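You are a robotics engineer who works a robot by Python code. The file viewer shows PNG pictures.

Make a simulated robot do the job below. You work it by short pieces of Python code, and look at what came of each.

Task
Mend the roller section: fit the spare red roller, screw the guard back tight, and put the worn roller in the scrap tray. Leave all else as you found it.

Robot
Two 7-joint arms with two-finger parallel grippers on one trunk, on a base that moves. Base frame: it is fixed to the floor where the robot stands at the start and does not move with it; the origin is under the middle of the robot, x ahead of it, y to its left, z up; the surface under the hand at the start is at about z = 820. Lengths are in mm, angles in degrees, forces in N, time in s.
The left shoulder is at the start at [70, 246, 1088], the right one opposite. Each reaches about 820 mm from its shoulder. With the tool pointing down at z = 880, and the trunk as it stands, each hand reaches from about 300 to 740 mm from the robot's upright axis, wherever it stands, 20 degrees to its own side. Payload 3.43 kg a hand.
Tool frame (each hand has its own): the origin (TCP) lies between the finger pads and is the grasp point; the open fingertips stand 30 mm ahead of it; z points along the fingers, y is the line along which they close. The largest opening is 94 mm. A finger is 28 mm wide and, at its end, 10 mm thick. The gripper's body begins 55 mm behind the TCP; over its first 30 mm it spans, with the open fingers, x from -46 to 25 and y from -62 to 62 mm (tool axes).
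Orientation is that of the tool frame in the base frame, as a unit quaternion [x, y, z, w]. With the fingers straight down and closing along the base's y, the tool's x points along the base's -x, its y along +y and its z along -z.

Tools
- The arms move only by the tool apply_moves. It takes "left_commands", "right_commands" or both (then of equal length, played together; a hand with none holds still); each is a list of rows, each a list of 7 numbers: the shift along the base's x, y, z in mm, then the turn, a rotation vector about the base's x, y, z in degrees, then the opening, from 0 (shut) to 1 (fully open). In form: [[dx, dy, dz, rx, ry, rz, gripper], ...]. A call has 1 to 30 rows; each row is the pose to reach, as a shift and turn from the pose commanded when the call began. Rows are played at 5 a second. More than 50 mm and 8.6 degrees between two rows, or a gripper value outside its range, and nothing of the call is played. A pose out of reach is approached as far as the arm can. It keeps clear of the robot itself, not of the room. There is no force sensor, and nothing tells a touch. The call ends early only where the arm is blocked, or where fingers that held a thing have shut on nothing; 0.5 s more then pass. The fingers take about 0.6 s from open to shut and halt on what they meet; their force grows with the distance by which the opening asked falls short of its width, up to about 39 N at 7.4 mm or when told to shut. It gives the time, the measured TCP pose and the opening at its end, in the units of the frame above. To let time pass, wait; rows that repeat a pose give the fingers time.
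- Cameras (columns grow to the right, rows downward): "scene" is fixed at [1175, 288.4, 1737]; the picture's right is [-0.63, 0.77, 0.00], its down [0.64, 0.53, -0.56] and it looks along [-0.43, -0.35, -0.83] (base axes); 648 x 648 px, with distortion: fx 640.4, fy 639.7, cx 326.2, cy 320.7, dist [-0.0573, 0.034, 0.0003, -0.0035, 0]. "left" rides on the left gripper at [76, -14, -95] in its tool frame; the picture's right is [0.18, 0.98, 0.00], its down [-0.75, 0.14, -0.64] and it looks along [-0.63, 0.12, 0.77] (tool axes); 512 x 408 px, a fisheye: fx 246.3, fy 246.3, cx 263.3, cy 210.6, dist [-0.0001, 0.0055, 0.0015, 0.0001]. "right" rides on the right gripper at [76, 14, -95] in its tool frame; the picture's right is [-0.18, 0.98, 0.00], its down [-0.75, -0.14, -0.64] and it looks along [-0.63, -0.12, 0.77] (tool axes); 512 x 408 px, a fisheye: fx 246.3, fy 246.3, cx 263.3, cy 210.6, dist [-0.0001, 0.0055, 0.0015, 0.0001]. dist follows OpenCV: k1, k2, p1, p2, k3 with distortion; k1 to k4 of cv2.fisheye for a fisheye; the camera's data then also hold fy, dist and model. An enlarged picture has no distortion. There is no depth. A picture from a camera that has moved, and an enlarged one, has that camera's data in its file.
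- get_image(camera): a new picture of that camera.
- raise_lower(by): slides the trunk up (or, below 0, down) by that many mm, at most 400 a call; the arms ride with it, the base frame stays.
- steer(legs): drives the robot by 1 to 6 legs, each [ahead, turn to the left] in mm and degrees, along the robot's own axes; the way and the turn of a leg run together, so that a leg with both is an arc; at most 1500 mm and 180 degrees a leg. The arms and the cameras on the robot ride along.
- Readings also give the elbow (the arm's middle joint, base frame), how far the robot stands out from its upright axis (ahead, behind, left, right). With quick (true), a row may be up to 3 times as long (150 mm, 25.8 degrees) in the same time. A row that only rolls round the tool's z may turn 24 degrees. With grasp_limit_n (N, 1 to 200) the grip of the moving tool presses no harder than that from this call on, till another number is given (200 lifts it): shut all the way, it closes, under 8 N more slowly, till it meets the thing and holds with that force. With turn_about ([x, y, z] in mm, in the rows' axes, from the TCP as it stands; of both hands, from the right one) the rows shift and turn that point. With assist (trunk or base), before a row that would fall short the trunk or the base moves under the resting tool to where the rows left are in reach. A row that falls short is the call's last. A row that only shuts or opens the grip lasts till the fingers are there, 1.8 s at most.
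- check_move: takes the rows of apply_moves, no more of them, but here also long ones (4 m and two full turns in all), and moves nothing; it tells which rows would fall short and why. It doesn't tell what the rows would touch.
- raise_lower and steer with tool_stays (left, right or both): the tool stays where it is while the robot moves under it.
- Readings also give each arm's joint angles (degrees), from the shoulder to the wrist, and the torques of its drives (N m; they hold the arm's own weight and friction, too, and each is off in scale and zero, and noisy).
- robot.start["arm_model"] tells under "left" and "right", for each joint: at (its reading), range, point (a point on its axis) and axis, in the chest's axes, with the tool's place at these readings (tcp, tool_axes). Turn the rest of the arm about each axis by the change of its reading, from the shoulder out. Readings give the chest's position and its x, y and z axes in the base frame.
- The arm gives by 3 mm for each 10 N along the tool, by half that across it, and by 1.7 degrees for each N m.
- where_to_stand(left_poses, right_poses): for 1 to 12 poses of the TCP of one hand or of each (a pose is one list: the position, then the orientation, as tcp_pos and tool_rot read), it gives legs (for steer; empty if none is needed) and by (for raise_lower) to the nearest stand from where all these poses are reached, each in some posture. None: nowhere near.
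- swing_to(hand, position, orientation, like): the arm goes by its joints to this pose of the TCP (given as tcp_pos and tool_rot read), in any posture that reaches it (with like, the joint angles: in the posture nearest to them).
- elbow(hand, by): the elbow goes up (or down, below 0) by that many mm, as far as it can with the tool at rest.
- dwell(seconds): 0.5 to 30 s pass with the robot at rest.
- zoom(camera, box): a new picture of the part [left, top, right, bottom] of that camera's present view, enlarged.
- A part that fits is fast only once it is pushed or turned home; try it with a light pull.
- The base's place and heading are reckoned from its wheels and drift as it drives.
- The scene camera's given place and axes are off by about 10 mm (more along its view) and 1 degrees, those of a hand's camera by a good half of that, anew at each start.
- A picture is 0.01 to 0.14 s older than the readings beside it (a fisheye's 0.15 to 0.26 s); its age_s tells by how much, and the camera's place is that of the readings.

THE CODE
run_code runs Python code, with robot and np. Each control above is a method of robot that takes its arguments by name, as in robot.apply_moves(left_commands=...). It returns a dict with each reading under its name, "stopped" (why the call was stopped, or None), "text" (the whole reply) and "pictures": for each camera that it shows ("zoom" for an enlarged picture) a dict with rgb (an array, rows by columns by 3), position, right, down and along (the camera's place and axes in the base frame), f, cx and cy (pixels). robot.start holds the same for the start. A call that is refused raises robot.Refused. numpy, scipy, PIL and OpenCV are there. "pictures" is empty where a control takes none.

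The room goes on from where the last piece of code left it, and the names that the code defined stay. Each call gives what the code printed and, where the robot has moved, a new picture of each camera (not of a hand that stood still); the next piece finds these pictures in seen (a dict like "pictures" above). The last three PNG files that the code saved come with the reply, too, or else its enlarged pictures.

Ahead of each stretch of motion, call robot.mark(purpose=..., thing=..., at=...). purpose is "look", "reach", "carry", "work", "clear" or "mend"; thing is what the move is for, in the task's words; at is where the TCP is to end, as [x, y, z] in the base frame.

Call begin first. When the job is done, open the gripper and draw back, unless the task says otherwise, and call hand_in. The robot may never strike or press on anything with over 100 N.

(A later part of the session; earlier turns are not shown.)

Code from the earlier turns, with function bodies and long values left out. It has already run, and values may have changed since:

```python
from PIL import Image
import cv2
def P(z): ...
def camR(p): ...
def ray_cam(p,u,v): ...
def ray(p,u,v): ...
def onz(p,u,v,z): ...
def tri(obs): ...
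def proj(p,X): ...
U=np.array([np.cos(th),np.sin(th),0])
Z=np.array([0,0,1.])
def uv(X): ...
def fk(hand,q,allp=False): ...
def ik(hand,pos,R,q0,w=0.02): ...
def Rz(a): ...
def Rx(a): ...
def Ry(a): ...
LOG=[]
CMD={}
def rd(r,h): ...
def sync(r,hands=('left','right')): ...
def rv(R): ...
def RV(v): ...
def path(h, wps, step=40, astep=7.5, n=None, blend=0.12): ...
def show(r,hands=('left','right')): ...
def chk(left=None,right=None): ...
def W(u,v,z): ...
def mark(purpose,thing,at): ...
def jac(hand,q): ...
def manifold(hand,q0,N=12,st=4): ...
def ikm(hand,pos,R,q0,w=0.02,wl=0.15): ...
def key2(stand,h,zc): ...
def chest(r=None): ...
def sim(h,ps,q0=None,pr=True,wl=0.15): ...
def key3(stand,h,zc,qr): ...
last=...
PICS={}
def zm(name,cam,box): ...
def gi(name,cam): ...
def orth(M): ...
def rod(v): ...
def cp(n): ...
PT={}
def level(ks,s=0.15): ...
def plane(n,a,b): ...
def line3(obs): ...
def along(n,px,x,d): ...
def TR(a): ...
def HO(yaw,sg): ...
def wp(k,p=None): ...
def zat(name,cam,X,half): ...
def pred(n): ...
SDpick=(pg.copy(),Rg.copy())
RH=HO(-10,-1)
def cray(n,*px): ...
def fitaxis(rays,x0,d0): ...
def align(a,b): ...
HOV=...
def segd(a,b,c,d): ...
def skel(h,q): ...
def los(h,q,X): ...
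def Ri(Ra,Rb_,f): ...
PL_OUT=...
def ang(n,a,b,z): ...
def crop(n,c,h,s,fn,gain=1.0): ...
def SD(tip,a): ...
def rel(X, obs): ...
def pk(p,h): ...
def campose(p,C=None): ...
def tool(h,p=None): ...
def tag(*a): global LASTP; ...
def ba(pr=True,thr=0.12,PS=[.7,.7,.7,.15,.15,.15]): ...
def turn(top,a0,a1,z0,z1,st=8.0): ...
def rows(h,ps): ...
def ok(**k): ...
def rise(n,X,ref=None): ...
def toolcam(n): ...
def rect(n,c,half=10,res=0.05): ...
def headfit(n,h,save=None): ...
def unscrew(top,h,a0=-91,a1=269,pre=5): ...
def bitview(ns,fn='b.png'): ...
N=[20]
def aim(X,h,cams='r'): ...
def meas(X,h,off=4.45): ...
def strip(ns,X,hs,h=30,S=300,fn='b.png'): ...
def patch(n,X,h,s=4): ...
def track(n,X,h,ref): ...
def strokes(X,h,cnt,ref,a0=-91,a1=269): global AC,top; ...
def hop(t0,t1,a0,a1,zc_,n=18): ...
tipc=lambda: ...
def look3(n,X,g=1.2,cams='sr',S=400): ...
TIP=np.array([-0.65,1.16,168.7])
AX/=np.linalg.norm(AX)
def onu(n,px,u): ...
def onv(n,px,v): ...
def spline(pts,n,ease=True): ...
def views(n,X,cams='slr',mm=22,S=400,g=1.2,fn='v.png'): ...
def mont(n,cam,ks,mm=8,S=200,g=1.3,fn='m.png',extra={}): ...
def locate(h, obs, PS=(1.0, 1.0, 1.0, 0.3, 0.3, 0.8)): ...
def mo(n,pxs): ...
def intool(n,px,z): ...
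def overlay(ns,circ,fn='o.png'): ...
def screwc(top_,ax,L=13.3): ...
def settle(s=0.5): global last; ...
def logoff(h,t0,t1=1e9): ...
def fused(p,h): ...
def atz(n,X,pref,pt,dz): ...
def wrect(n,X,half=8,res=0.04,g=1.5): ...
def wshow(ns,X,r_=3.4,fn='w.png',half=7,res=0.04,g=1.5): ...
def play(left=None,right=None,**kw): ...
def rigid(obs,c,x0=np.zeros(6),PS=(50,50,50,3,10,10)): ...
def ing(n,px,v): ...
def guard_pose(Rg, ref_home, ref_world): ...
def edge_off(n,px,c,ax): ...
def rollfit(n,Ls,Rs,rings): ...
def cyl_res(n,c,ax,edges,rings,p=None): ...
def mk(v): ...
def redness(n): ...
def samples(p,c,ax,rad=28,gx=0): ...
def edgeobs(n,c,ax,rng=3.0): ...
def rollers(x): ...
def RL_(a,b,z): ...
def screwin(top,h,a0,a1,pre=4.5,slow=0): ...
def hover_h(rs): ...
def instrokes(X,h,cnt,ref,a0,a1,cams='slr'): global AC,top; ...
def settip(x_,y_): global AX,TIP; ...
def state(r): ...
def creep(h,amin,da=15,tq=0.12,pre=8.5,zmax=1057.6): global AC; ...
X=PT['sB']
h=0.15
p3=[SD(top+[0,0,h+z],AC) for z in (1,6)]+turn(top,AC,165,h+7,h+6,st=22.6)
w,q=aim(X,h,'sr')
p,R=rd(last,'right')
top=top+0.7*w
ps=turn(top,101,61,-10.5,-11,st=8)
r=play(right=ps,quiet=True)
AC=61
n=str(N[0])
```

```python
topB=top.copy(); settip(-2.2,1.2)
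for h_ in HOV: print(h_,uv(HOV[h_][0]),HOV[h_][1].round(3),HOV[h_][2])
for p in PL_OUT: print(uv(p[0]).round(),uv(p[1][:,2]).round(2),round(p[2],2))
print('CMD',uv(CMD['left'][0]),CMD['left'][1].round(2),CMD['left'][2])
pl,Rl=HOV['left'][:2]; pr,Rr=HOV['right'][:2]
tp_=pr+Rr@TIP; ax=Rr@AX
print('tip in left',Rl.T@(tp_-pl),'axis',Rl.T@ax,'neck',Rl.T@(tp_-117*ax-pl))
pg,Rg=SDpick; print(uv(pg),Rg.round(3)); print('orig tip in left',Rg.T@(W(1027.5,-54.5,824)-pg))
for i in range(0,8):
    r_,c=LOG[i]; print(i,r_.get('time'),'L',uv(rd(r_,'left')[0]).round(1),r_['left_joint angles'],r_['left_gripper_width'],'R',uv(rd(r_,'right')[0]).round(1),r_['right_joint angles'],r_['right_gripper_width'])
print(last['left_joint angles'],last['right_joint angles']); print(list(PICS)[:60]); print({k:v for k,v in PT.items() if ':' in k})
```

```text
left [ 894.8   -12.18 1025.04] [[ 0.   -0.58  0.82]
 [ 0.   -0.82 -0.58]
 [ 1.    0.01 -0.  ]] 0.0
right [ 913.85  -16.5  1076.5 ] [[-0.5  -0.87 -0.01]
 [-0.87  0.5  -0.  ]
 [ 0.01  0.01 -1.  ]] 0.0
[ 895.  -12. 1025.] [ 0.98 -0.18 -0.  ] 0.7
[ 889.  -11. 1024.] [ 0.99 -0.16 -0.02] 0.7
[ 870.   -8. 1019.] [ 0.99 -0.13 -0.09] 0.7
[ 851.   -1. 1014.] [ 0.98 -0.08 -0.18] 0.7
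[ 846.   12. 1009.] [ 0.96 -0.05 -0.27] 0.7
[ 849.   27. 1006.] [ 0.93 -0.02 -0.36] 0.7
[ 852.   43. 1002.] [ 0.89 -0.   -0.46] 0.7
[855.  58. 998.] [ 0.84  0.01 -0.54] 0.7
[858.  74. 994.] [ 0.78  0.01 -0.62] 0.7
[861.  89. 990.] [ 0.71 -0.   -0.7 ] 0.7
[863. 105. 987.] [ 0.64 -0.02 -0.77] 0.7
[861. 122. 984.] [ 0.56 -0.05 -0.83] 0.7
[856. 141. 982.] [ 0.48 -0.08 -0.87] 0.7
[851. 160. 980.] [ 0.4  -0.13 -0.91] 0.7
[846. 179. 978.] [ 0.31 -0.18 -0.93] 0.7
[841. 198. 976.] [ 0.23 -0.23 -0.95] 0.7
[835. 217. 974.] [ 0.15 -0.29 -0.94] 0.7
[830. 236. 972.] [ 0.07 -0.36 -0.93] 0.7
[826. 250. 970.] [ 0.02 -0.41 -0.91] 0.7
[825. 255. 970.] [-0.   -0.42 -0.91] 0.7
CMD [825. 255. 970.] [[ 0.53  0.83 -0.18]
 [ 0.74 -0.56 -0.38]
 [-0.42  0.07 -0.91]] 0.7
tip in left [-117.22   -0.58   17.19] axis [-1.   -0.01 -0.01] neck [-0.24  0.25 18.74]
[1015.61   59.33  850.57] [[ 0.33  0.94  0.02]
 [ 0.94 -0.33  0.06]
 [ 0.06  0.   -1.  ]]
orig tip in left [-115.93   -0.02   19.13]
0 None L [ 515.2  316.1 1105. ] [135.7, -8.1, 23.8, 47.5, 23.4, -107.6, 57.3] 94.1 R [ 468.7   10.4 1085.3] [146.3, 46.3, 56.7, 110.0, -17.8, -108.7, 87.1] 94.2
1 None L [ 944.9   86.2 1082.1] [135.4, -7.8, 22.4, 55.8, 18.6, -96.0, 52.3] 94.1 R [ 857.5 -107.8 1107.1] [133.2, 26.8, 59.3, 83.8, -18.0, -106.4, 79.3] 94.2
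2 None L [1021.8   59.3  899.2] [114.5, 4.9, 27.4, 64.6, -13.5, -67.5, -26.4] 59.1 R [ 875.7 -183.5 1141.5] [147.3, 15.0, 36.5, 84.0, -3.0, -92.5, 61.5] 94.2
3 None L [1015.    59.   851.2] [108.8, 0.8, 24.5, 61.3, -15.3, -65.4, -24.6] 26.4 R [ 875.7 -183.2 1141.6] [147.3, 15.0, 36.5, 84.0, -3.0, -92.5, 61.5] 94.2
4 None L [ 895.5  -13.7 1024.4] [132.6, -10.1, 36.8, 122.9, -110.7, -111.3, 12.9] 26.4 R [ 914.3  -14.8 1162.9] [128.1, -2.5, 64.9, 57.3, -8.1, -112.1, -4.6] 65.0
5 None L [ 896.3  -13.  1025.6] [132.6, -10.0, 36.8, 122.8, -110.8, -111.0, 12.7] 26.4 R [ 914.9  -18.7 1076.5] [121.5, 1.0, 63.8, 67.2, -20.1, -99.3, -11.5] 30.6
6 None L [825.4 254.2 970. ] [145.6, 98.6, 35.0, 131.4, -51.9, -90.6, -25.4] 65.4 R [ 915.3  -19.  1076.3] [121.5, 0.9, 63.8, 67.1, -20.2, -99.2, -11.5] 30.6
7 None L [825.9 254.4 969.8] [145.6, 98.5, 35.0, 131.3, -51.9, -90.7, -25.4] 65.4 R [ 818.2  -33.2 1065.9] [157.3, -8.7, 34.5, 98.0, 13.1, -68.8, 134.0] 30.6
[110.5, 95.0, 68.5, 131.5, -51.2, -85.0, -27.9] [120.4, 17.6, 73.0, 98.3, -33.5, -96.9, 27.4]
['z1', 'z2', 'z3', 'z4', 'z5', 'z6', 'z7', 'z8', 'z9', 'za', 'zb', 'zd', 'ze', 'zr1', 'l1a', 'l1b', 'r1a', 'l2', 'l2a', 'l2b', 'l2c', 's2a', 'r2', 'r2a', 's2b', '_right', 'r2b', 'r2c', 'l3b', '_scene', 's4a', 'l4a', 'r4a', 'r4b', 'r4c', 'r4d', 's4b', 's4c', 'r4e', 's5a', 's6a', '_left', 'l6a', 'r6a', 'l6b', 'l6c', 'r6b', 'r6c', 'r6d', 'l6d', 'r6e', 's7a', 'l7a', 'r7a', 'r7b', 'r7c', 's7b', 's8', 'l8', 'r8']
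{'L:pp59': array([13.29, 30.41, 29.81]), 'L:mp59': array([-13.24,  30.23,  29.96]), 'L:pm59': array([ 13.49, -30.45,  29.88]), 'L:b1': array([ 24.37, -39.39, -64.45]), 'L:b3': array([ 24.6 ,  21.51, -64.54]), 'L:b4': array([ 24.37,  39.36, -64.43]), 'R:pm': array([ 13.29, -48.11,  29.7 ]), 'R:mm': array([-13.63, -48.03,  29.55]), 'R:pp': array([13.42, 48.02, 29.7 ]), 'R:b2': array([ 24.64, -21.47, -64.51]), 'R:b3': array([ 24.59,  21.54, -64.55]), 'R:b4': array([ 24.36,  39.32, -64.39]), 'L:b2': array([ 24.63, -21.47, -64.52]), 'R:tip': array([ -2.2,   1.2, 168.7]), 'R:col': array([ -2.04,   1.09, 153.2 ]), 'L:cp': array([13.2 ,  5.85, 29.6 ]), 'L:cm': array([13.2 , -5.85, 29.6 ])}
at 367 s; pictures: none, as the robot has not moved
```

```python
tH=pl+Rl@np.array([-117,0.3,19.2])
l0=[SD(top+[0,0,-4],AC+2),SD(top+[0,0,2],AC+3),SD(top+[0,0,8],AC+3)]
PR=l0+hop(top+[0,0,8],tH,AC+3,85,920,n=8)
PLb=[(p[0],p[1],0.7) for p in PL_OUT[::-1][1:]]+[(pl,Rl,0.7)]
PR2=PR+[PR[-1]]*(len(PLb)-len(PR))
print(uv(tH),ok(left=PLb,right=PR2)); sim('right',PR); sim('left',PLb); None
```

```text
every row is in reach
[913.44 -16.4  908.03] True
[ 820.  -36. 1053.] [120.  18.  73.  98. -33. -97.  27.] 0.0 el [ 632. -309. 1286.]
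[ 820.  -36. 1059.] [120.  18.  73.  98. -33. -98.  26.] 0.0 el [ 631. -309. 1288.]
[ 820.  -36. 1065.] [121.  18.  74.  97. -32. -98.  26.] 0.0 el [ 630. -308. 1290.]
[ 822.  -36. 1082.] [ 122.   18.   75.   96.  -29. -101.   24.] 0.0 el [ 628. -307. 1295.]
[ 833.  -33. 1089.] [ 121.   16.   76.   92.  -29. -103.   21.] 0.0 el [ 632. -300. 1294.]
[ 851.  -30. 1089.] [ 119.   14.   76.   87.  -29. -105.   17.] 0.0 el [ 641. -290. 1287.]
[ 872.  -25. 1089.] [ 117.   11.   77.   81.  -29. -106.   13.] 0.0 el [ 650. -276. 1280.]
[ 892.  -21. 1089.] [ 116.    8.   77.   74.  -29. -108.    8.] 0.0 el [ 658. -261. 1272.]
[ 907.  -18. 1089.] [ 114.    5.   78.   69.  -29. -110.    4.] 0.0 el [ 664. -249. 1265.]
[ 913.  -17. 1085.] [ 113.    4.   78.   67.  -30. -111.    1.] 0.0 el [ 667. -244. 1260.]
[ 913.  -17. 1077.] [ 112.    4.   79.   68.  -32. -110.   -1.] 0.0 el [ 669. -246. 1255.]
[826. 250. 970.] [110.  94.  68. 132. -52. -84. -28.] 0.0 el [ 589.  568. 1144.]
[830. 236. 972.] [111.  91.  69. 133. -58. -83. -26.] 0.0 el [ 605.  564. 1150.]
[835. 217. 974.] [111.  86.  69. 135. -65. -83. -22.] 0.0 el [ 627.  555. 1160.]
[841. 198. 976.] [111.  80.  69. 137. -72. -83. -18.] 0.0 el [ 650.  544. 1170.]
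[846. 179. 978.] [111.  74.  69. 138. -78. -85. -14.] 0.0 el [ 674.  528. 1180.]
[851. 160. 980.] [111.  68.  69. 138. -84. -87. -10.] 0.0 el [ 698.  509. 1190.]
[856. 141. 982.] [111.  61.  68. 138. -88. -90.  -6.] 0.0 el [ 721.  486. 1200.]
[861. 122. 984.] [111.  54.  68. 137. -92. -94.  -2.] 0.0 el [ 740.  460. 1209.]
[863. 105. 987.] [111.  48.  67. 136. -95. -99.   1.] 0.0 el [ 756.  433. 1217.]
[861.  89. 990.] [ 111.   42.   65.  136.  -97. -104.    5.] 0.0 el [ 768.  407. 1225.]
[858.  74. 994.] [ 112.   36.   64.  135.  -99. -110.    8.] 0.0 el [ 777.  379. 1233.]
[855.  58. 998.] [ 112.   30.   62.  135. -100. -115.   10.] 0.0 el [ 783.  350. 1239.]
[ 852.   43. 1002.] [ 113.   24.   61.  133. -100. -120.   12.] 0.0 el [ 787.  322. 1244.]
[ 849.   27. 1006.] [ 113.   19.   59.  132. -100. -126.   14.] 0.0 el [ 788.  295. 1247.]
[ 846.   12. 1009.] [ 113.   14.   57.  130. -101. -130.   15.] 0.0 el [ 787.  271. 1249.]
[ 851.   -1. 1014.] [ 115.    9.   54.  128. -103. -131.   13.] 0.0 el [ 781.  250. 1257.]
[ 870.   -8. 1019.] [ 116.    8.   50.  126. -111. -129.    8.] 0.0 el [ 778.  244. 1263.]
[ 889.  -11. 1024.] [ 118.    7.   47.  124. -117. -125.    3.] 0.0 el [ 775.  241. 1269.]
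[ 895.  -12. 1025.] [ 118.    7.   45.  123. -119. -123.    2.] 0.0 el [ 774.  240. 1272.]
[ 895.  -12. 1025.] [ 118.    7.   45.  123. -119. -123.    2.] 0.0 el [ 774.  240. 1272.]
at 367 s; pictures: scene
```

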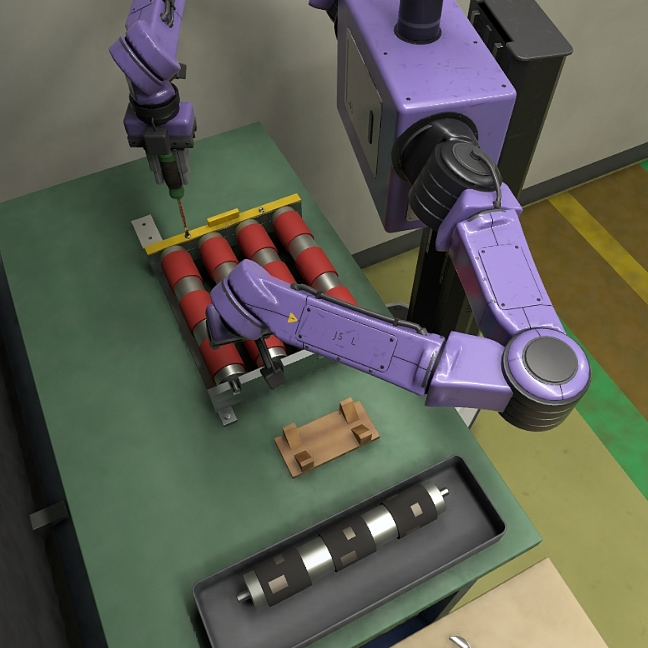

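```python
PLb=PLb[:-2]+PLb[-1:]
mark('carry','screwdriver',PR[-1][0]); r=play(left=PLb,right=PR); AC=85
pl_,Rl_=rd(r,'left'); pr_,Rr_=rd(r,'right'); print('neck in left',Rl_.T@(pr_+Rr_@(TIP-117*AX)-pl_))
Xn=pl+Rl@np.array([0,0,19]); zat('lh1','left',Xn,70); zat('sh1','scene',Xn,70); zat('rh1','right',Xn,70)
```

```text
left pos [ 804.4 -390.5 1025.1] uv [ 894.07  -13.96 1025.1 ] d [-1.41 -1.3   0.06] dR [-0.22 -0.15 -0.14] w 65.8 
   q [116.3, 8.4, 46.7, 122.9, -120.7, -125.0, 0.7] tq [11.55, 2.9, 5.17, -3.5, -0.61, -0.77, -0.27] elb [ 780.  249. 1265.]
right pos [ 818.2 -399.9 1074.5] uv [ 910.55  -16.65 1074.5 ] d [-2.48  1.43 -2.24] dR [-0.49  0.3  -0.  ] w 30.0 
   q [112.0, 4.4, 78.8, 68.8, -31.7, -110.0, -0.3] tq [15.69, 2.88, 6.64, -2.4, -0.02, -0.13, -0.02] elb [ 671. -247. 1256.]
t 371.8 stopped None chest [380.7, -108.9, 1152.9] [381.0, -106.5, -38.0]
neck in left [-2.38 -0.31 16.67]
at 372 s; pictures: scene, right, left, 1036_zoom.png, 1038_zoom.png, 1040_zoom.png
```

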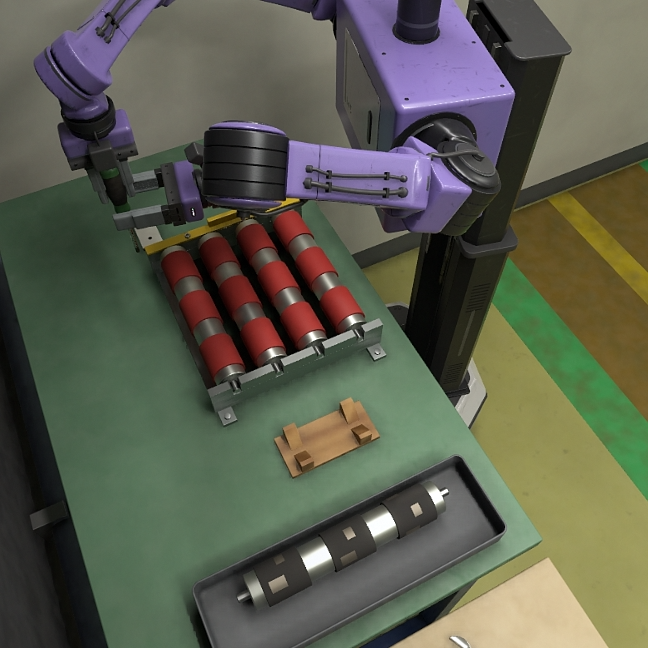

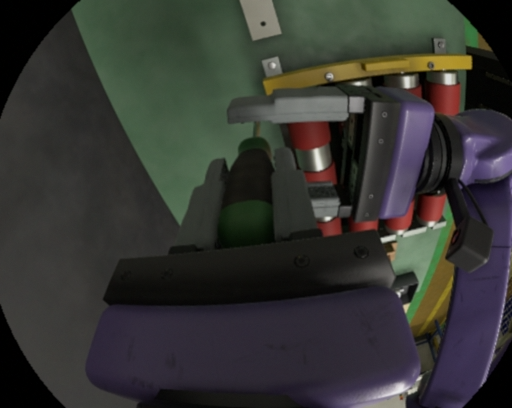

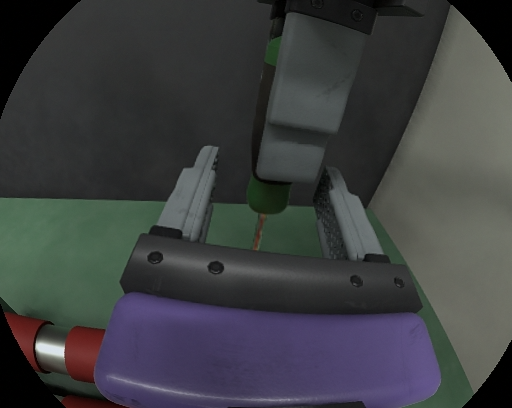

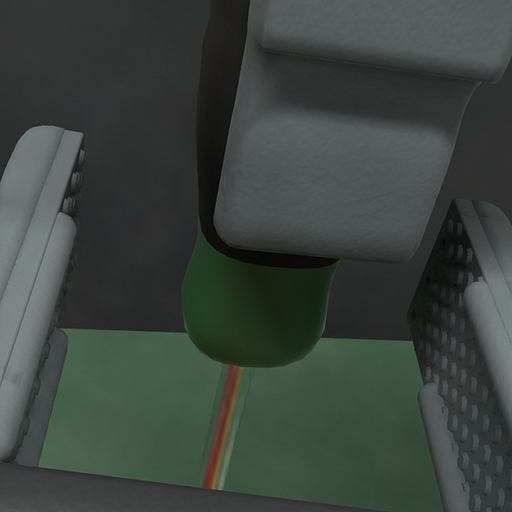

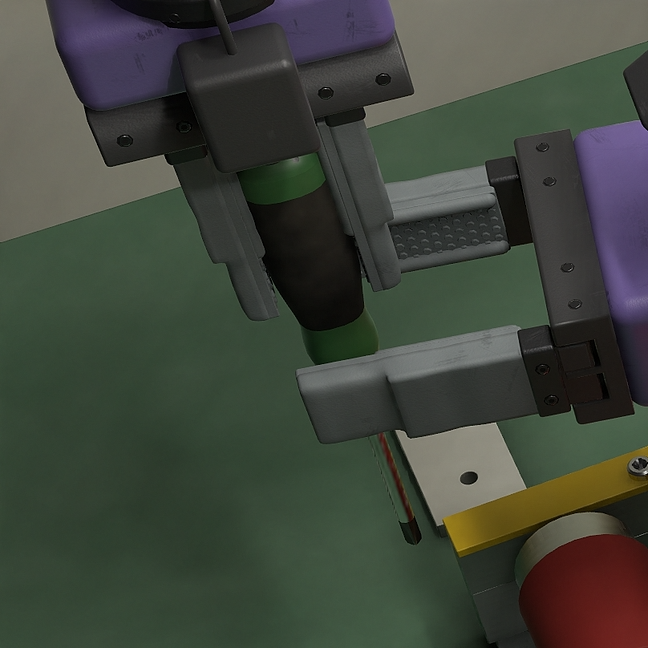

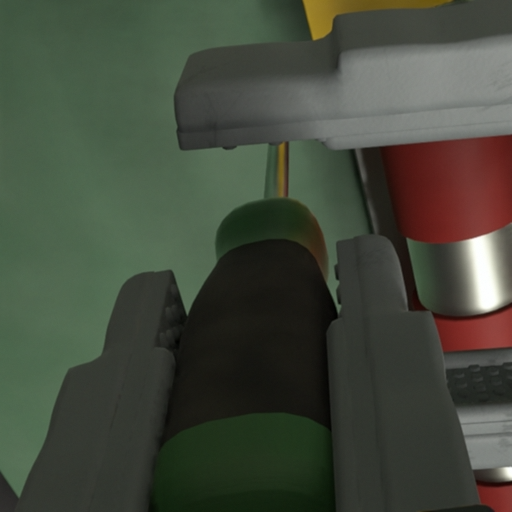

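```python
pl2=pl+Rl@np.array([-1.5,0,-1.5])
mark('reach','screwdriver',pl2); r=play(left=[(pl2,Rl,0.45),(pl2,Rl,0.0)],grasp_limit_n=200)
pl_,Rl_=rd(r,'left'); pr_,Rr_=rd(r,'right'); print('neck in left',Rl_.T@(pr_+Rr_@(TIP-117*AX)-pl_), r['right_gripper_width'])
zat('lh2','left',Xn,70); zat('sh2','scene',Xn,70); zat('rh2','right',Xn,70)
for k in ('l4a','r4a','r4b','r4c','r4d','s4a','s4b','s4c','s5a','l3b'): print(k,PICS[k]['rgb'].shape,uv(np.array(PICS[k]['position'])))
Image.fromarray(np.hstack([cv2.resize(PICS[k]['rgb'],(500,500)) for k in ('s5a','sh2','l4a')])).save('a.png')
Image.fromarray(np.hstack([cv2.resize(PICS[k]['rgb'],(500,500)) for k in ('lh2','rh2','l3b')])).save('b.png')
```

```text
left pos [ 804.2 -389.5 1025.7] uv [ 893.46  -13.14 1025.7 ] d [-0.38 -1.16  2.16] dR [-0.22 -0.15 -0.14] w 26.4 
   q [116.2, 8.4, 46.7, 123.0, -120.6, -125.4, 1.0] tq [10.55, 2.58, 4.73, -2.76, -0.34, -0.54, -0.21] elb [ 780.  249. 1265.]
t 372.5 stopped None chest [380.6, -109.0, 1152.9] [381.0, -106.5, -38.0]
neck in left [-2.28  0.06 16.87] 30.0
l4a (512, 512, 3) [ 804.7   19.4 1100.6]
r4a (512, 512, 3) [ 889.32  -87.78 1257.1 ]
r4b (512, 512, 3) [ 889.32  -87.78 1257.1 ]
r4c (512, 512, 3) [ 889.32  -87.78 1257.1 ]
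r4d (512, 512, 3) [ 889.32  -87.78 1257.1 ]
s4a (648, 648, 3) [ 943.03  757.96 1737.  ]
s4b (648, 648, 3) [ 943.03  757.96 1737.  ]
s4c (648, 648, 3) [ 943.03  757.96 1737.  ]
s5a (648, 648, 3) [ 943.03  757.96 1737.  ]
l3b (512, 512, 3) [994.19 128.61 951.2 ]
at 373 s; pictures: scene, left, a.png, b.png
```

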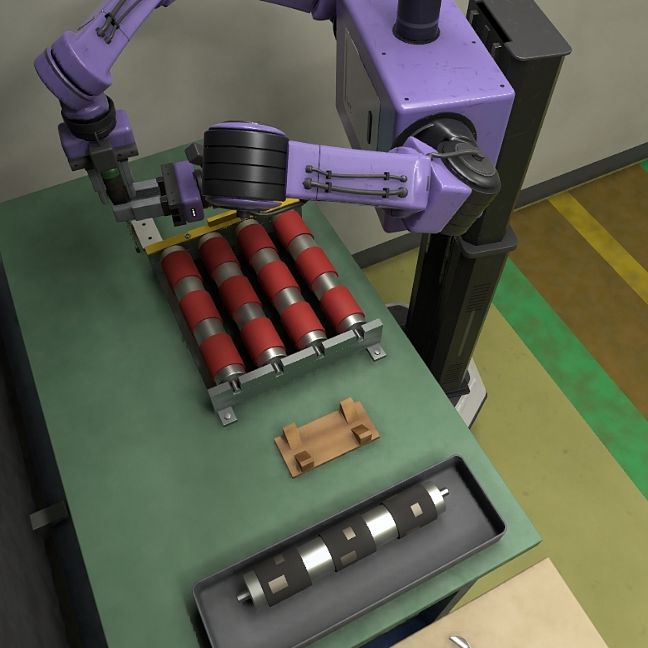

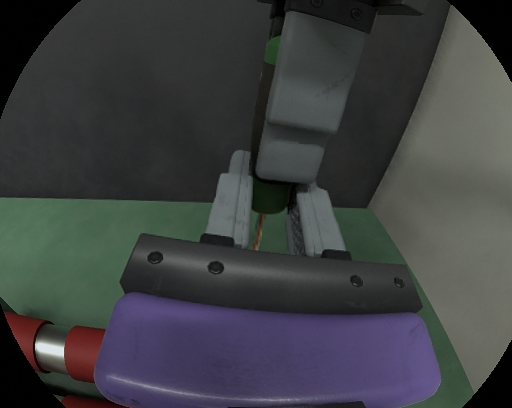

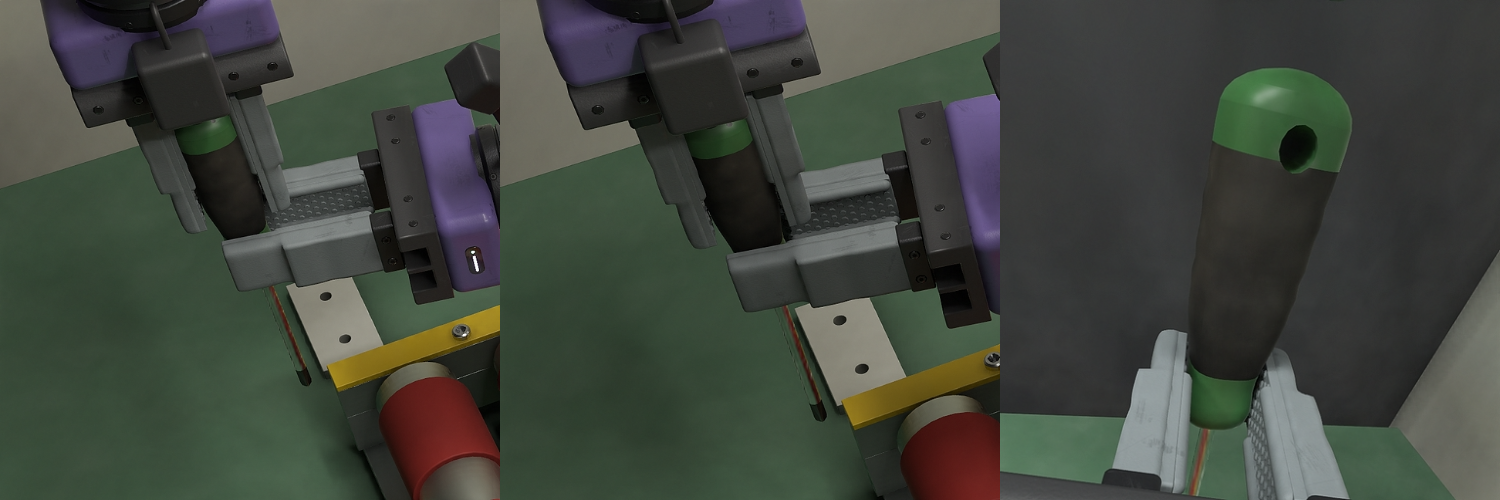

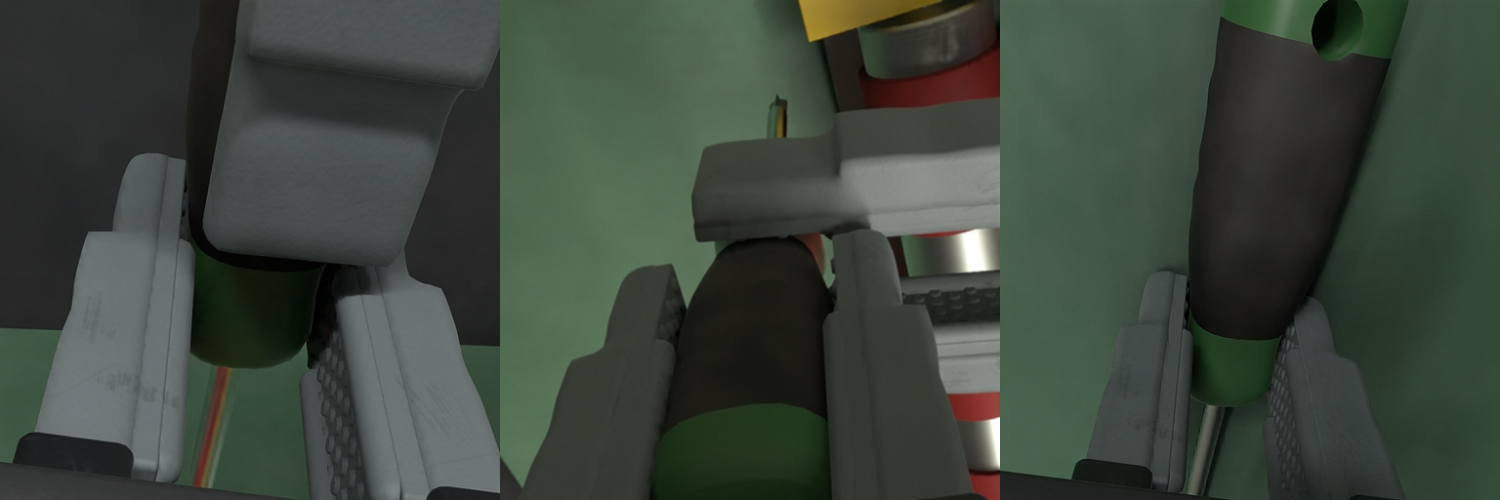

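```python
p0,R0,_=CMD['right']
PRo=[(p0,R0,0.45),(p0+[0,0,3],R0,0.62)]
sv=list(CMD['right']); CMD['right']=list(PRo[-1])
PRo+=path('right',[(p0+[0,0,100],R0,0.8),(W(800,-170,1150),R0,1.0)],step=36); CMD['right']=sv
sim('right',PRo); print(ok(right=PRo))
```

```text
[ 913.  -17. 1077.] [ 112.    4.   79.   68.  -32. -110.   -1.] 0.0 el [ 671. -248. 1255.]
[ 913.  -17. 1080.] [ 112.    4.   79.   68.  -31. -110.   -1.] 0.0 el [ 670. -247. 1256.]
[ 913.  -17. 1088.] [ 113.    4.   79.   67.  -30. -111.   -1.] 0.0 el [ 669. -246. 1260.]
[ 913.  -17. 1112.] [ 115.    3.   80.   65.  -27. -114.   -0.] 0.0 el [ 666. -241. 1270.]
[ 913.  -17. 1144.] [ 118.    2.   81.   61.  -22. -119.    1.] 0.0 el [ 661. -232. 1283.]
[ 909.  -23. 1167.] [ 120.    2.   81.   60.  -19. -122.    2.] 0.0 el [ 655. -233. 1294.]
[ 895.  -42. 1172.] [ 121.    8.   81.   67.  -18. -122.    3.] 0.0 el [ 646. -258. 1300.]
[ 876.  -68. 1168.] [ 122.   15.   81.   76.  -20. -120.    4.] 0.0 el [ 634. -292. 1302.]
[ 857.  -93. 1163.] [ 123.   21.   81.   84.  -20. -119.    4.] 0.0 el [ 618. -323. 1301.]
[ 838. -119. 1159.] [ 123.   28.   81.   91.  -21. -119.    5.] 0.0 el [ 601. -351. 1298.]
[ 819. -144. 1154.] [ 124.   34.   80.   97.  -21. -119.    5.] 0.0 el [ 582. -376. 1293.]
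[ 805. -164. 1151.] [ 125.   39.   80.  101.  -21. -120.    4.] 0.0 el [ 566. -393. 1288.]
[ 800. -170. 1150.] [ 125.   40.   80.  103.  -21. -120.    4.] 0.0 el [ 561. -399. 1286.]
every row is in reach
True
at 373 s; pictures: scene
```

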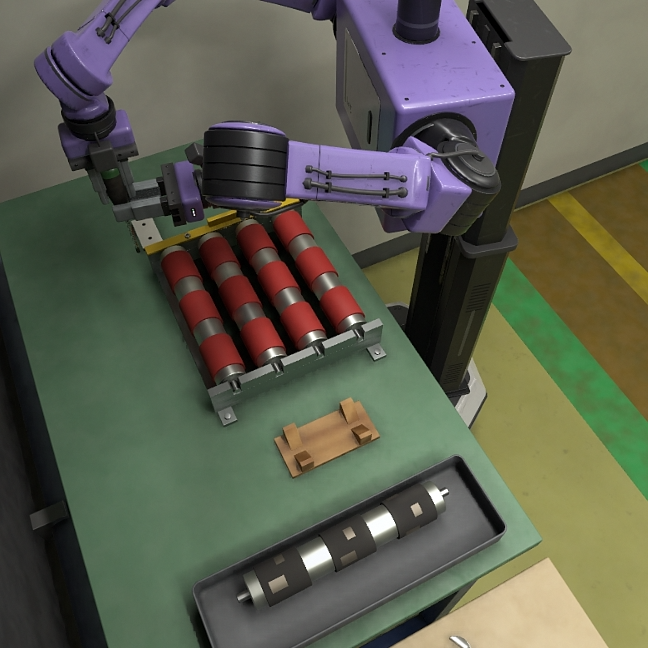

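```python
PRo=[(p0,R0,0.45),(p0+[0,0,3],R0,0.62)]
sv=list(CMD['right']); CMD['right']=list(PRo[-1])
PRo+=path('right',[(p0+[0,0,100],R0,0.7),(W(895,-165,1150),R0,1.0)],step=36); CMD['right']=sv
qs=sim('right',PRo); ob,Rb=chest(); ev=min(uv(Rb@fk('right',q,True)[2][3]+ob)[1] for q in qs); print(ev)
if ev>-355 and ok(right=PRo):
    mark('clear','screwdriver',PRo[-1][0]); play(right=[(p0,R0,0.6)],quiet=True); r=play(right=PRo[2:])
    zat('lh3','left',Xn+[0,0,30],110); zat('sh3','scene',Xn,70)
    Image.fromarray(np.hstack([cv2.resize(PICS[k]['rgb'],(500,500)) for k in ('sh3','lh3','l4a')])).save('a.png')
```

```text
[ 913.  -17. 1077.] [ 112.    4.   79.   68.  -32. -110.   -1.] 0.0 el [ 671. -248. 1255.]
[ 913.  -17. 1080.] [ 112.    4.   79.   68.  -31. -110.   -1.] 0.0 el [ 670. -247. 1256.]
[ 913.  -17. 1089.] [ 113.    4.   79.   67.  -30. -111.   -1.] 0.0 el [ 669. -246. 1260.]
[ 913.  -17. 1115.] [ 115.    3.   80.   64.  -26. -115.   -0.] 0.0 el [ 665. -240. 1271.]
[ 913.  -17. 1150.] [ 118.    1.   81.   60.  -21. -120.    1.] 0.0 el [ 660. -230. 1285.]
[ 912.  -30. 1170.] [ 120.    3.   81.   59.  -19. -123.    1.] 0.0 el [ 655. -235. 1294.]
[ 908.  -61. 1169.] [ 120.    8.   81.   64.  -20. -123.    0.] 0.0 el [ 648. -263. 1294.]
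[ 904.  -96. 1163.] [ 120.   15.   81.   70.  -21. -122.   -1.] 0.0 el [ 640. -294. 1290.]
[ 899. -130. 1156.] [ 119.   20.   80.   74.  -23. -122.   -3.] 0.0 el [ 630. -321. 1285.]
[ 896. -156. 1152.] [ 119.   24.   80.   76.  -24. -122.   -4.] 0.0 el [ 621. -339. 1280.]
[ 895. -165. 1150.] [ 118.   26.   80.   77.  -24. -122.   -5.] 0.0 el [ 618. -345. 1279.]
-344.72139513276517
every row is in reach
right pos [ 740.4 -525.3 1146.6] uv [ 893.03 -163.18 1146.6 ] d [-1.01  2.48 -3.4 ] dR [-0.65  0.34  0.25] w 92.1 
   q [118.8, 25.7, 79.6, 77.8, -24.4, -122.1, -4.8] tq [15.39, 1.25, 6.52, -2.43, -0.01, -0.19, -0.05] elb [ 617. -344. 1279.]
t 375.4 stopped None chest [380.6, -108.9, 1153.2] [381.0, -106.5, -38.0]
at 375 s; pictures: scene, right, a.png
```

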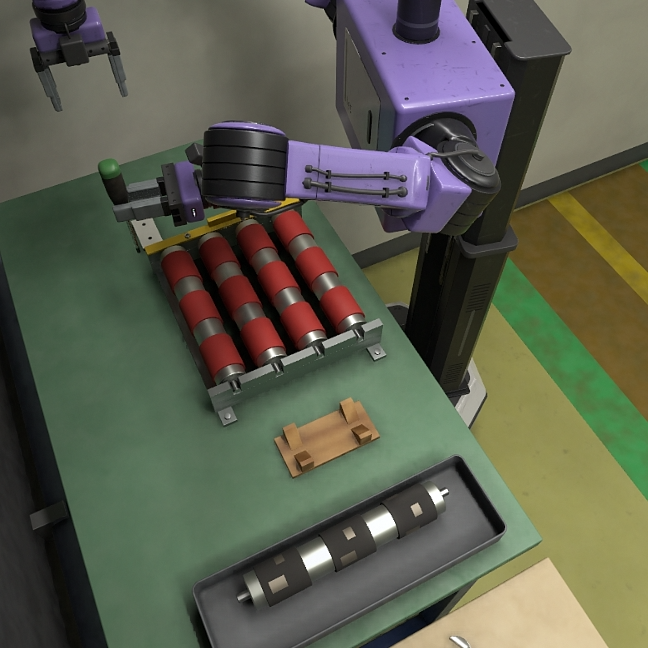

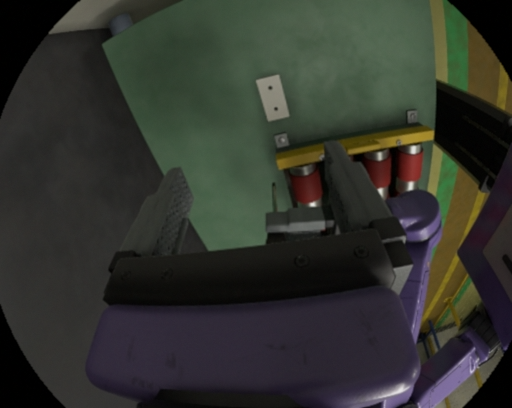

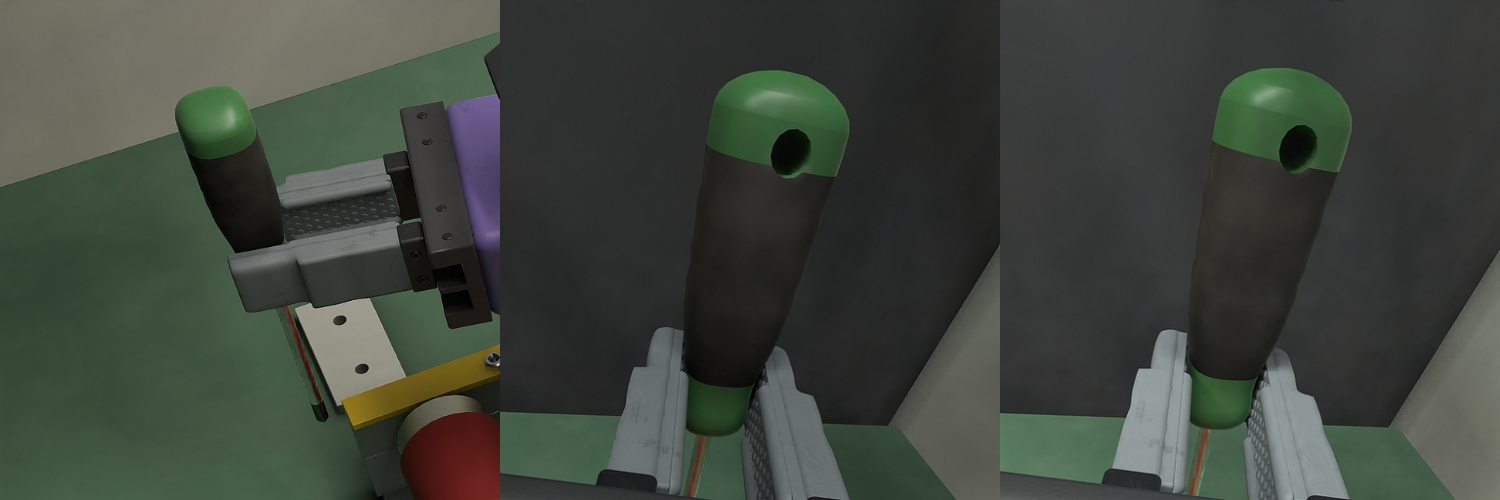

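```python
pg,Rg=SDpick; pe=pg+[0,0,-1.5]
PL=path('left',[(pg+[0,0,100],RV(rv(RH@Rg.T)*0.14)@Rg,0.0),(pg+[0,0,30],Rg,0.0),(pe+[0,0,3],Rg,0.0)],step=34,astep=8.0)+[(pe,Rg,0.0)]
for p,R,g in PL: print(uv(p).round(),'tip',uv(p+R@np.array([-119,0,16])).round(),'end',uv(p+R@np.array([88,0,16])).round())
sim('left',PL); print(ok(left=PL))
```

```text
[ 896.  -11. 1022.] tip [909. -16. 903.] end [ 913.  -11. 1110.]
[ 902.   -7. 1018.] tip [909. -18. 899.] end [ 925.   -1. 1105.]
[ 911.   -2. 1013.] tip [910. -21. 894.] end [ 939.   12. 1097.]
[ 920.    3. 1008.] tip [912. -24. 891.] end [ 953.   26. 1088.]
[ 929.    9. 1003.] tip [915. -28. 889.] end [ 965.   40. 1078.]
[937.  14. 997.] tip [919. -33. 888.] end [ 976.   53. 1067.]
[946.  19. 992.] tip [924. -37. 888.] end [ 986.   67. 1056.]
[955.  24. 987.] tip [930. -41. 889.] end [ 995.   80. 1044.]
[964.  29. 982.] tip [938. -45. 891.] end [1003.   92. 1031.]
[973.  34. 976.] tip [947. -48. 893.] end [1009.  104. 1018.]
[981.  39. 971.] tip [958. -51. 896.] end [1014.  115. 1005.]
[990.  45. 966.] tip [969. -53. 899.] end [1018.  125.  992.]
[999.  50. 960.] tip [982. -54. 902.] end [1021.  134.  979.]
[1008.   55.  955.] tip [997. -54. 906.] end [1024.  142.  966.]
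[1014.   58.  943.] tip [1009.  -54.  902.] end [1023.  147.  946.]
[1016.   59.  916.] tip [1018.  -56.  884.] end [1016.  149.  913.]
[1016.   59.  885.] tip [1025.  -58.  859.] end [1009.  148.  876.]
[1016.   59.  860.] tip [1028.  -58.  837.] end [1006.  148.  850.]
[1016.   59.  852.] tip [1028.  -58.  828.] end [1006.  148.  842.]
[1016.   59.  849.] tip [1028.  -58.  825.] end [1006.  148.  839.]
[ 896.  -11. 1022.] [ 115.    9.   47.  123. -119. -126.    2.] 0.0 el [ 783.  248. 1260.]
[ 902.   -7. 1018.] [ 114.   10.   49.  121. -115. -125.    3.] 0.0 el [ 785.  251. 1254.]
[ 911.   -2. 1013.] [ 113.   11.   52.  118. -110. -125.    5.] 0.0 el [ 788.  255. 1248.]
[ 920.    3. 1008.] [ 112.   12.   54.  116. -106. -123.    7.] 0.0 el [ 790.  259. 1243.]
[ 929.    9. 1003.] [ 111.   13.   57.  113. -102. -121.    7.] 0.0 el [ 792.  264. 1239.]
[937.  14. 997.] [ 110.   14.   59.  110.  -98. -119.    8.] 0.0 el [ 793.  268. 1235.]
[946.  19. 992.] [ 108.   15.   61.  107.  -94. -117.    8.] 0.0 el [ 795.  273. 1230.]
[955.  24. 987.] [ 107.   16.   63.  104.  -90. -115.    8.] 0.0 el [ 796.  279. 1226.]
[964.  29. 982.] [ 106.   17.   65.  100.  -86. -113.    8.] 0.0 el [ 798.  284. 1221.]
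[973.  34. 976.] [ 105.   18.   67.   96.  -82. -111.    7.] 0.0 el [ 799.  288. 1215.]
[981.  39. 971.] [ 104.   19.   68.   92.  -79. -109.    6.] 0.0 el [ 800.  293. 1209.]
[990.  45. 966.] [ 102.   20.   70.   88.  -75. -108.    5.] 0.0 el [ 801.  296. 1203.]
[999.  50. 960.] [ 101.   21.   72.   83.  -70. -106.    4.] 0.0 el [ 802.  299. 1196.]
[1008.   55.  955.] [  99.   21.   74.   78.  -66. -105.    3.] 0.0 el [ 803.  301. 1189.]
[1014.   58.  943.] [  97.   22.   75.   73.  -63. -104.    3.] 0.0 el [ 804.  302. 1179.]
[1016.   59.  916.] [  93.   21.   76.   69.  -60. -101.    2.] 0.0 el [ 805.  301. 1162.]
[1016.   59.  885.] [ 89.  21.  77.  65. -59. -98.   1.] 0.0 el [ 805.  298. 1142.]
[1016.   59.  860.] [ 86.  20.  77.  62. -60. -95.  -1.] 0.0 el [ 804.  295. 1129.]
[1016.   59.  852.] [ 86.  20.  77.  61. -60. -94.  -1.] 0.0 el [ 804.  293. 1125.]
[1016.   59.  849.] [ 85.  20.  77.  61. -61. -94.  -1.] 0.0 el [ 804.  292. 1123.]
every row is in reach
True
at 375 s; pictures: scene
```

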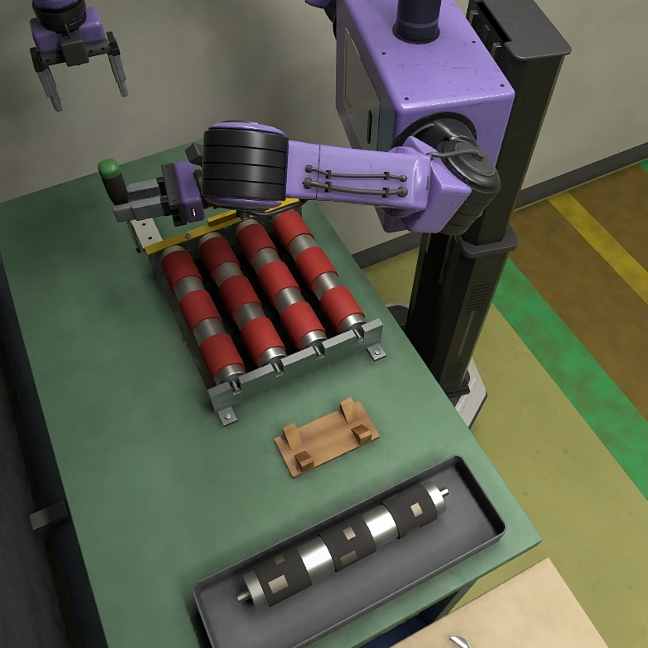

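```python
PL2=[(p+(16*Z+4*U)*(np.sin(np.pi*(i+0.6)/14) if i<14 else 0),R,g) for i,(p,R,g) in enumerate(PL)]
if ok(left=PL2):
    mark('carry','screwdriver',pe); r=play(left=PL2)
    Xs=pe+Rg@np.array([0,0,17]); zat('sh4','scene',Xs,70); zat('lh4','left',Xs,110); zat('rh4','right',Xs,70)
    Image.fromarray(np.hstack([cv2.resize(PICS[k]['rgb'],(500,500)) for k in ('sh4','lh4','l3b')])).save('a.png'); print(LOG[3][0]['left_joint torques'])
```

```text
every row is in reach
left pos [ 944.3 -375.8  851.2] uv [1014.65   58.49  851.2 ] d [-1.23 -0.36  2.13] dR [-0.21 -0.25 -0.04] w 26.7 
   q [85.3, 19.5, 77.1, 60.7, -60.9, -93.7, -1.2] tq [16.57, 0.76, 6.31, -2.16, 0.12, 0.11, -0.22] elb [ 801.  292. 1124.]
t 379.8 stopped None chest [379.4, -109.2, 1153.8] [381.0, -106.5, -38.0]
[17.73, 2.83, 2.32, -6.88, 0.06, -0.02, -0.22]
at 380 s; pictures: scene, left, a.png
```

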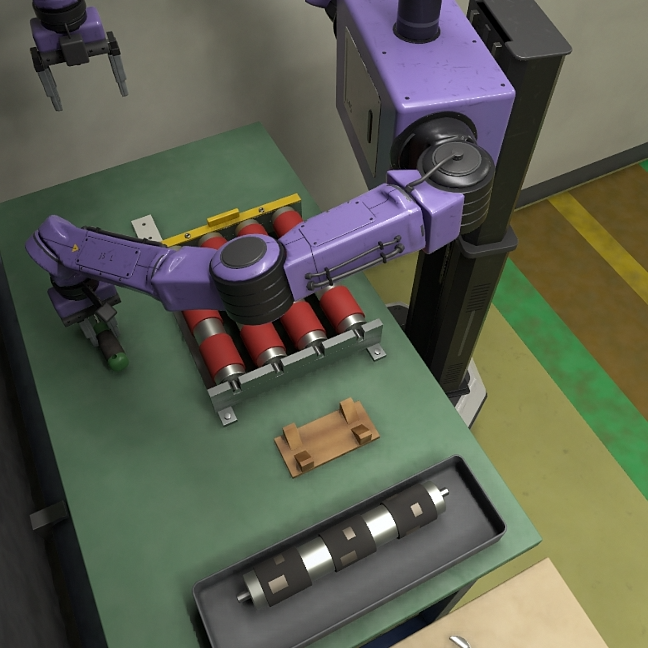

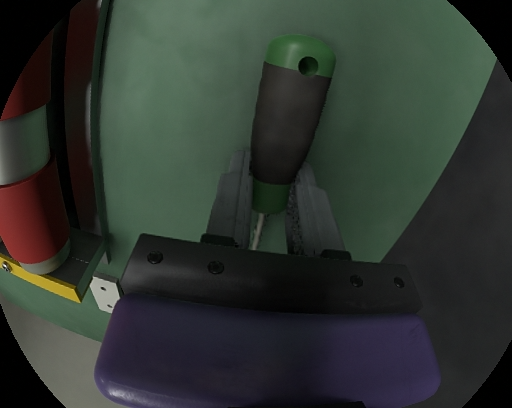

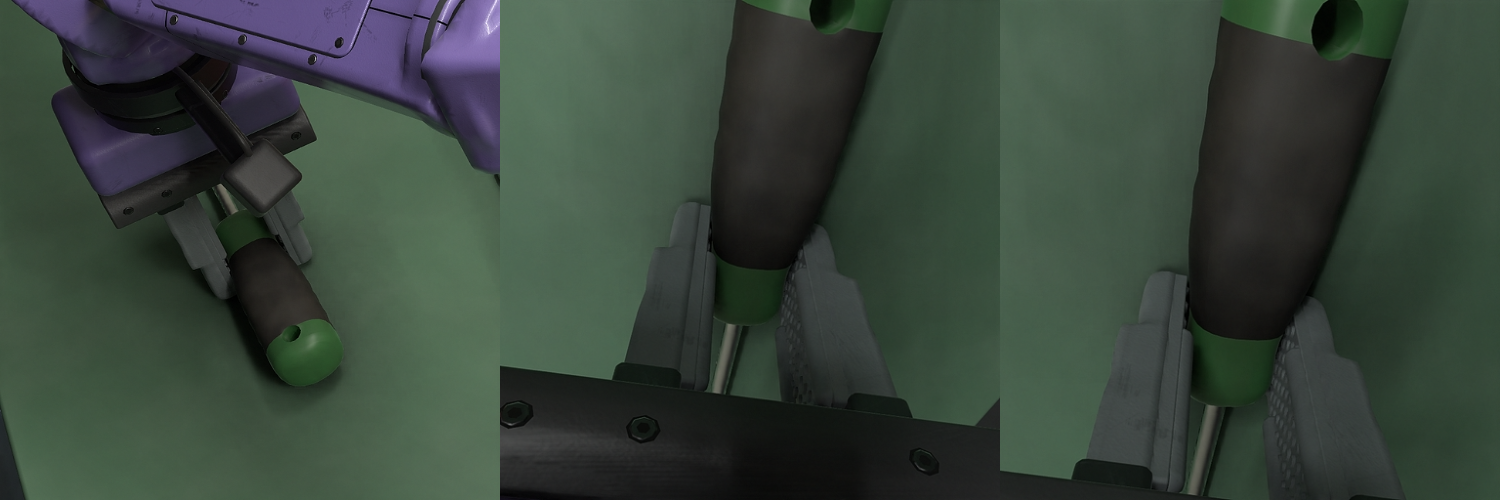

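```python
pe2=pe+[0,0,-2]
mark('carry','screwdriver',pe2); r=play(left=[(pe2,Rg,0.0),(pe2,Rg,0.3),(pe2,Rg,0.55)])
zat('sh5','scene',Xs,70)
PLo=path('left',[(pe2+[0,0,90],Rg,0.7),(W(930,260,1080),Rg,1.0)],step=36)
sim('left',PLo)
if not r['stopped'] and r['left_gripper_width']>45 and ok(left=PLo):
    mark('clear','screwdriver',PLo[-1][0]); r=play(left=PLo)
```

```text
left pos [ 945.9 -376.9  850. ] uv [1016.56   58.17  850.  ] d [ 0.37 -1.46  2.93] dR [-0.37 -0.23  0.12] w 51.8 
   q [85.3, 19.5, 77.2, 60.4, -60.7, -93.6, -1.5] tq [13.6, 0.47, 5.11, -0.64, 0.53, 0.07, -0.22] elb [ 807.  290. 1127.]
t 380.5 stopped None chest [379.9, -109.4, 1153.8] [381.0, -106.6, -38.0]
[1016.   59.  856.] [ 86.  20.  77.  61. -60. -94.  -1.] 0.0 el [ 804.  293. 1127.]
[1016.   59.  882.] [ 88.  21.  78.  63. -58. -97.   1.] 0.0 el [ 804.  298. 1140.]
[1015.   60.  917.] [  92.   22.   78.   65.  -54. -101.    3.] 0.0 el [ 804.  303. 1157.]
[1010.   73.  944.] [  95.   26.   78.   70.  -51. -104.    5.] 0.0 el [ 802.  321. 1172.]
[999.  98. 965.] [  98.   31.   78.   77.  -50. -106.    7.] 0.0 el [ 796.  351. 1184.]
[988. 125. 984.] [ 101.   37.   78.   84.  -48. -108.    8.] 0.0 el [ 786.  380. 1194.]
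[ 976.  152. 1003.] [ 104.   43.   78.   89.  -46. -110.    9.] 0.0 el [ 774.  407. 1203.]
[ 965.  179. 1022.] [ 107.   48.   77.   94.  -43. -113.   10.] 0.0 el [ 760.  432. 1209.]
[ 953.  206. 1042.] [ 110.   54.   77.   98.  -41. -117.   11.] 0.0 el [ 743.  454. 1214.]
[ 942.  233. 1061.] [ 113.   59.   77.  101.  -37. -121.   12.] 0.0 el [ 726.  475. 1217.]
[ 933.  253. 1075.] [ 116.   62.   77.  103.  -35. -124.   12.] 0.0 el [ 712.  489. 1218.]
[ 930.  260. 1080.] [ 117.   63.   77.  103.  -34. -126.   13.] 0.0 el [ 708.  493. 1218.]
every row is in reach
left pos [ 953.8 -158.6 1080.3] uv [ 931.46  259.35 1080.3 ] d [ 1.05 -1.21  0.3 ] dR [-0.11 -0.18 -0.2 ] w 93.6 
   q [117.9, 62.8, 75.5, 103.1, -33.8, -125.0, 12.0] tq [11.79, -1.96, 8.12, -3.06, 0.13, -0.15, -0.16] elb [ 707.  493. 1221.]
t 383.4 stopped None chest [380.0, -108.5, 1151.3] [381.0, -106.5, -38.0]
at 383 s; pictures: scene, left, 1073_zoom.png
```

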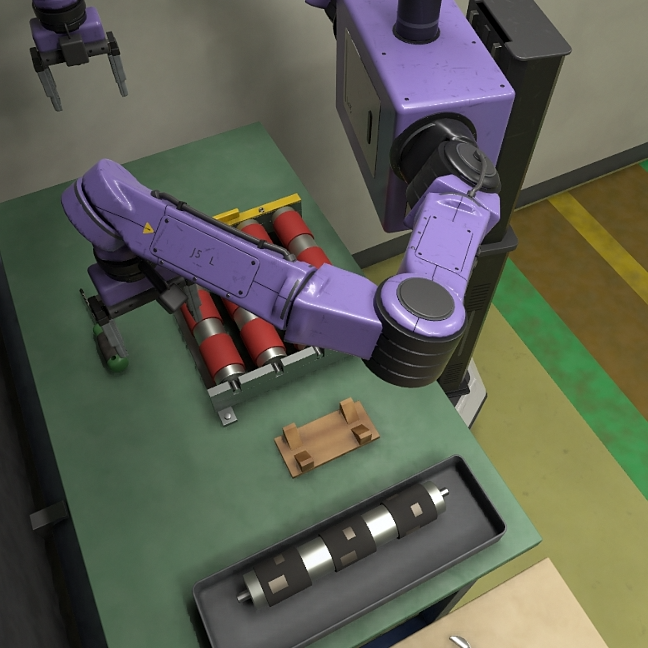

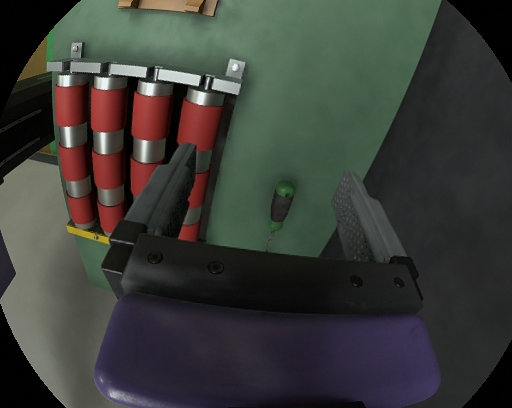

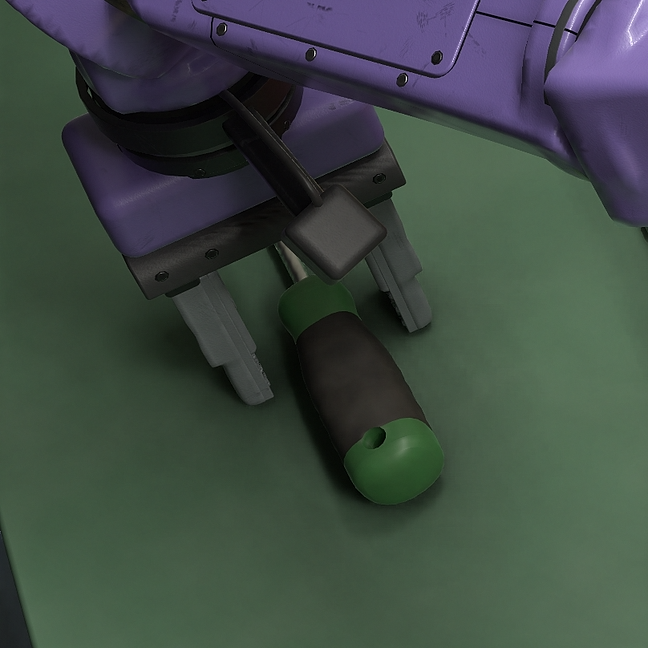

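```python
now=robot.get_image(camera='scene')['pictures']['scene']['rgb']; st=robot.start['pictures']['scene']['rgb']
Image.fromarray(np.hstack([st,now])).save('a.png')
zat('f1','right',W(747,-36,880),70); zat('f2','scene',PT['sA'],54); zat('f3','left',W(760,280,870),110)
Image.fromarray(np.hstack([cv2.resize(PICS[k]['rgb'],(520,520)) for k in ('f1','f2','f3')])).save('b.png')
zm('f4','scene',[180,318,510,648]); zat('f5','right',PT['sB'],30)
Image.fromarray(np.hstack([cv2.resize(PICS[k]['rgb'],(640,640)) for k in ('f4','f5')])).save('c.png')
```

```text
at 383 s; pictures: a.png, b.png, c.png
```

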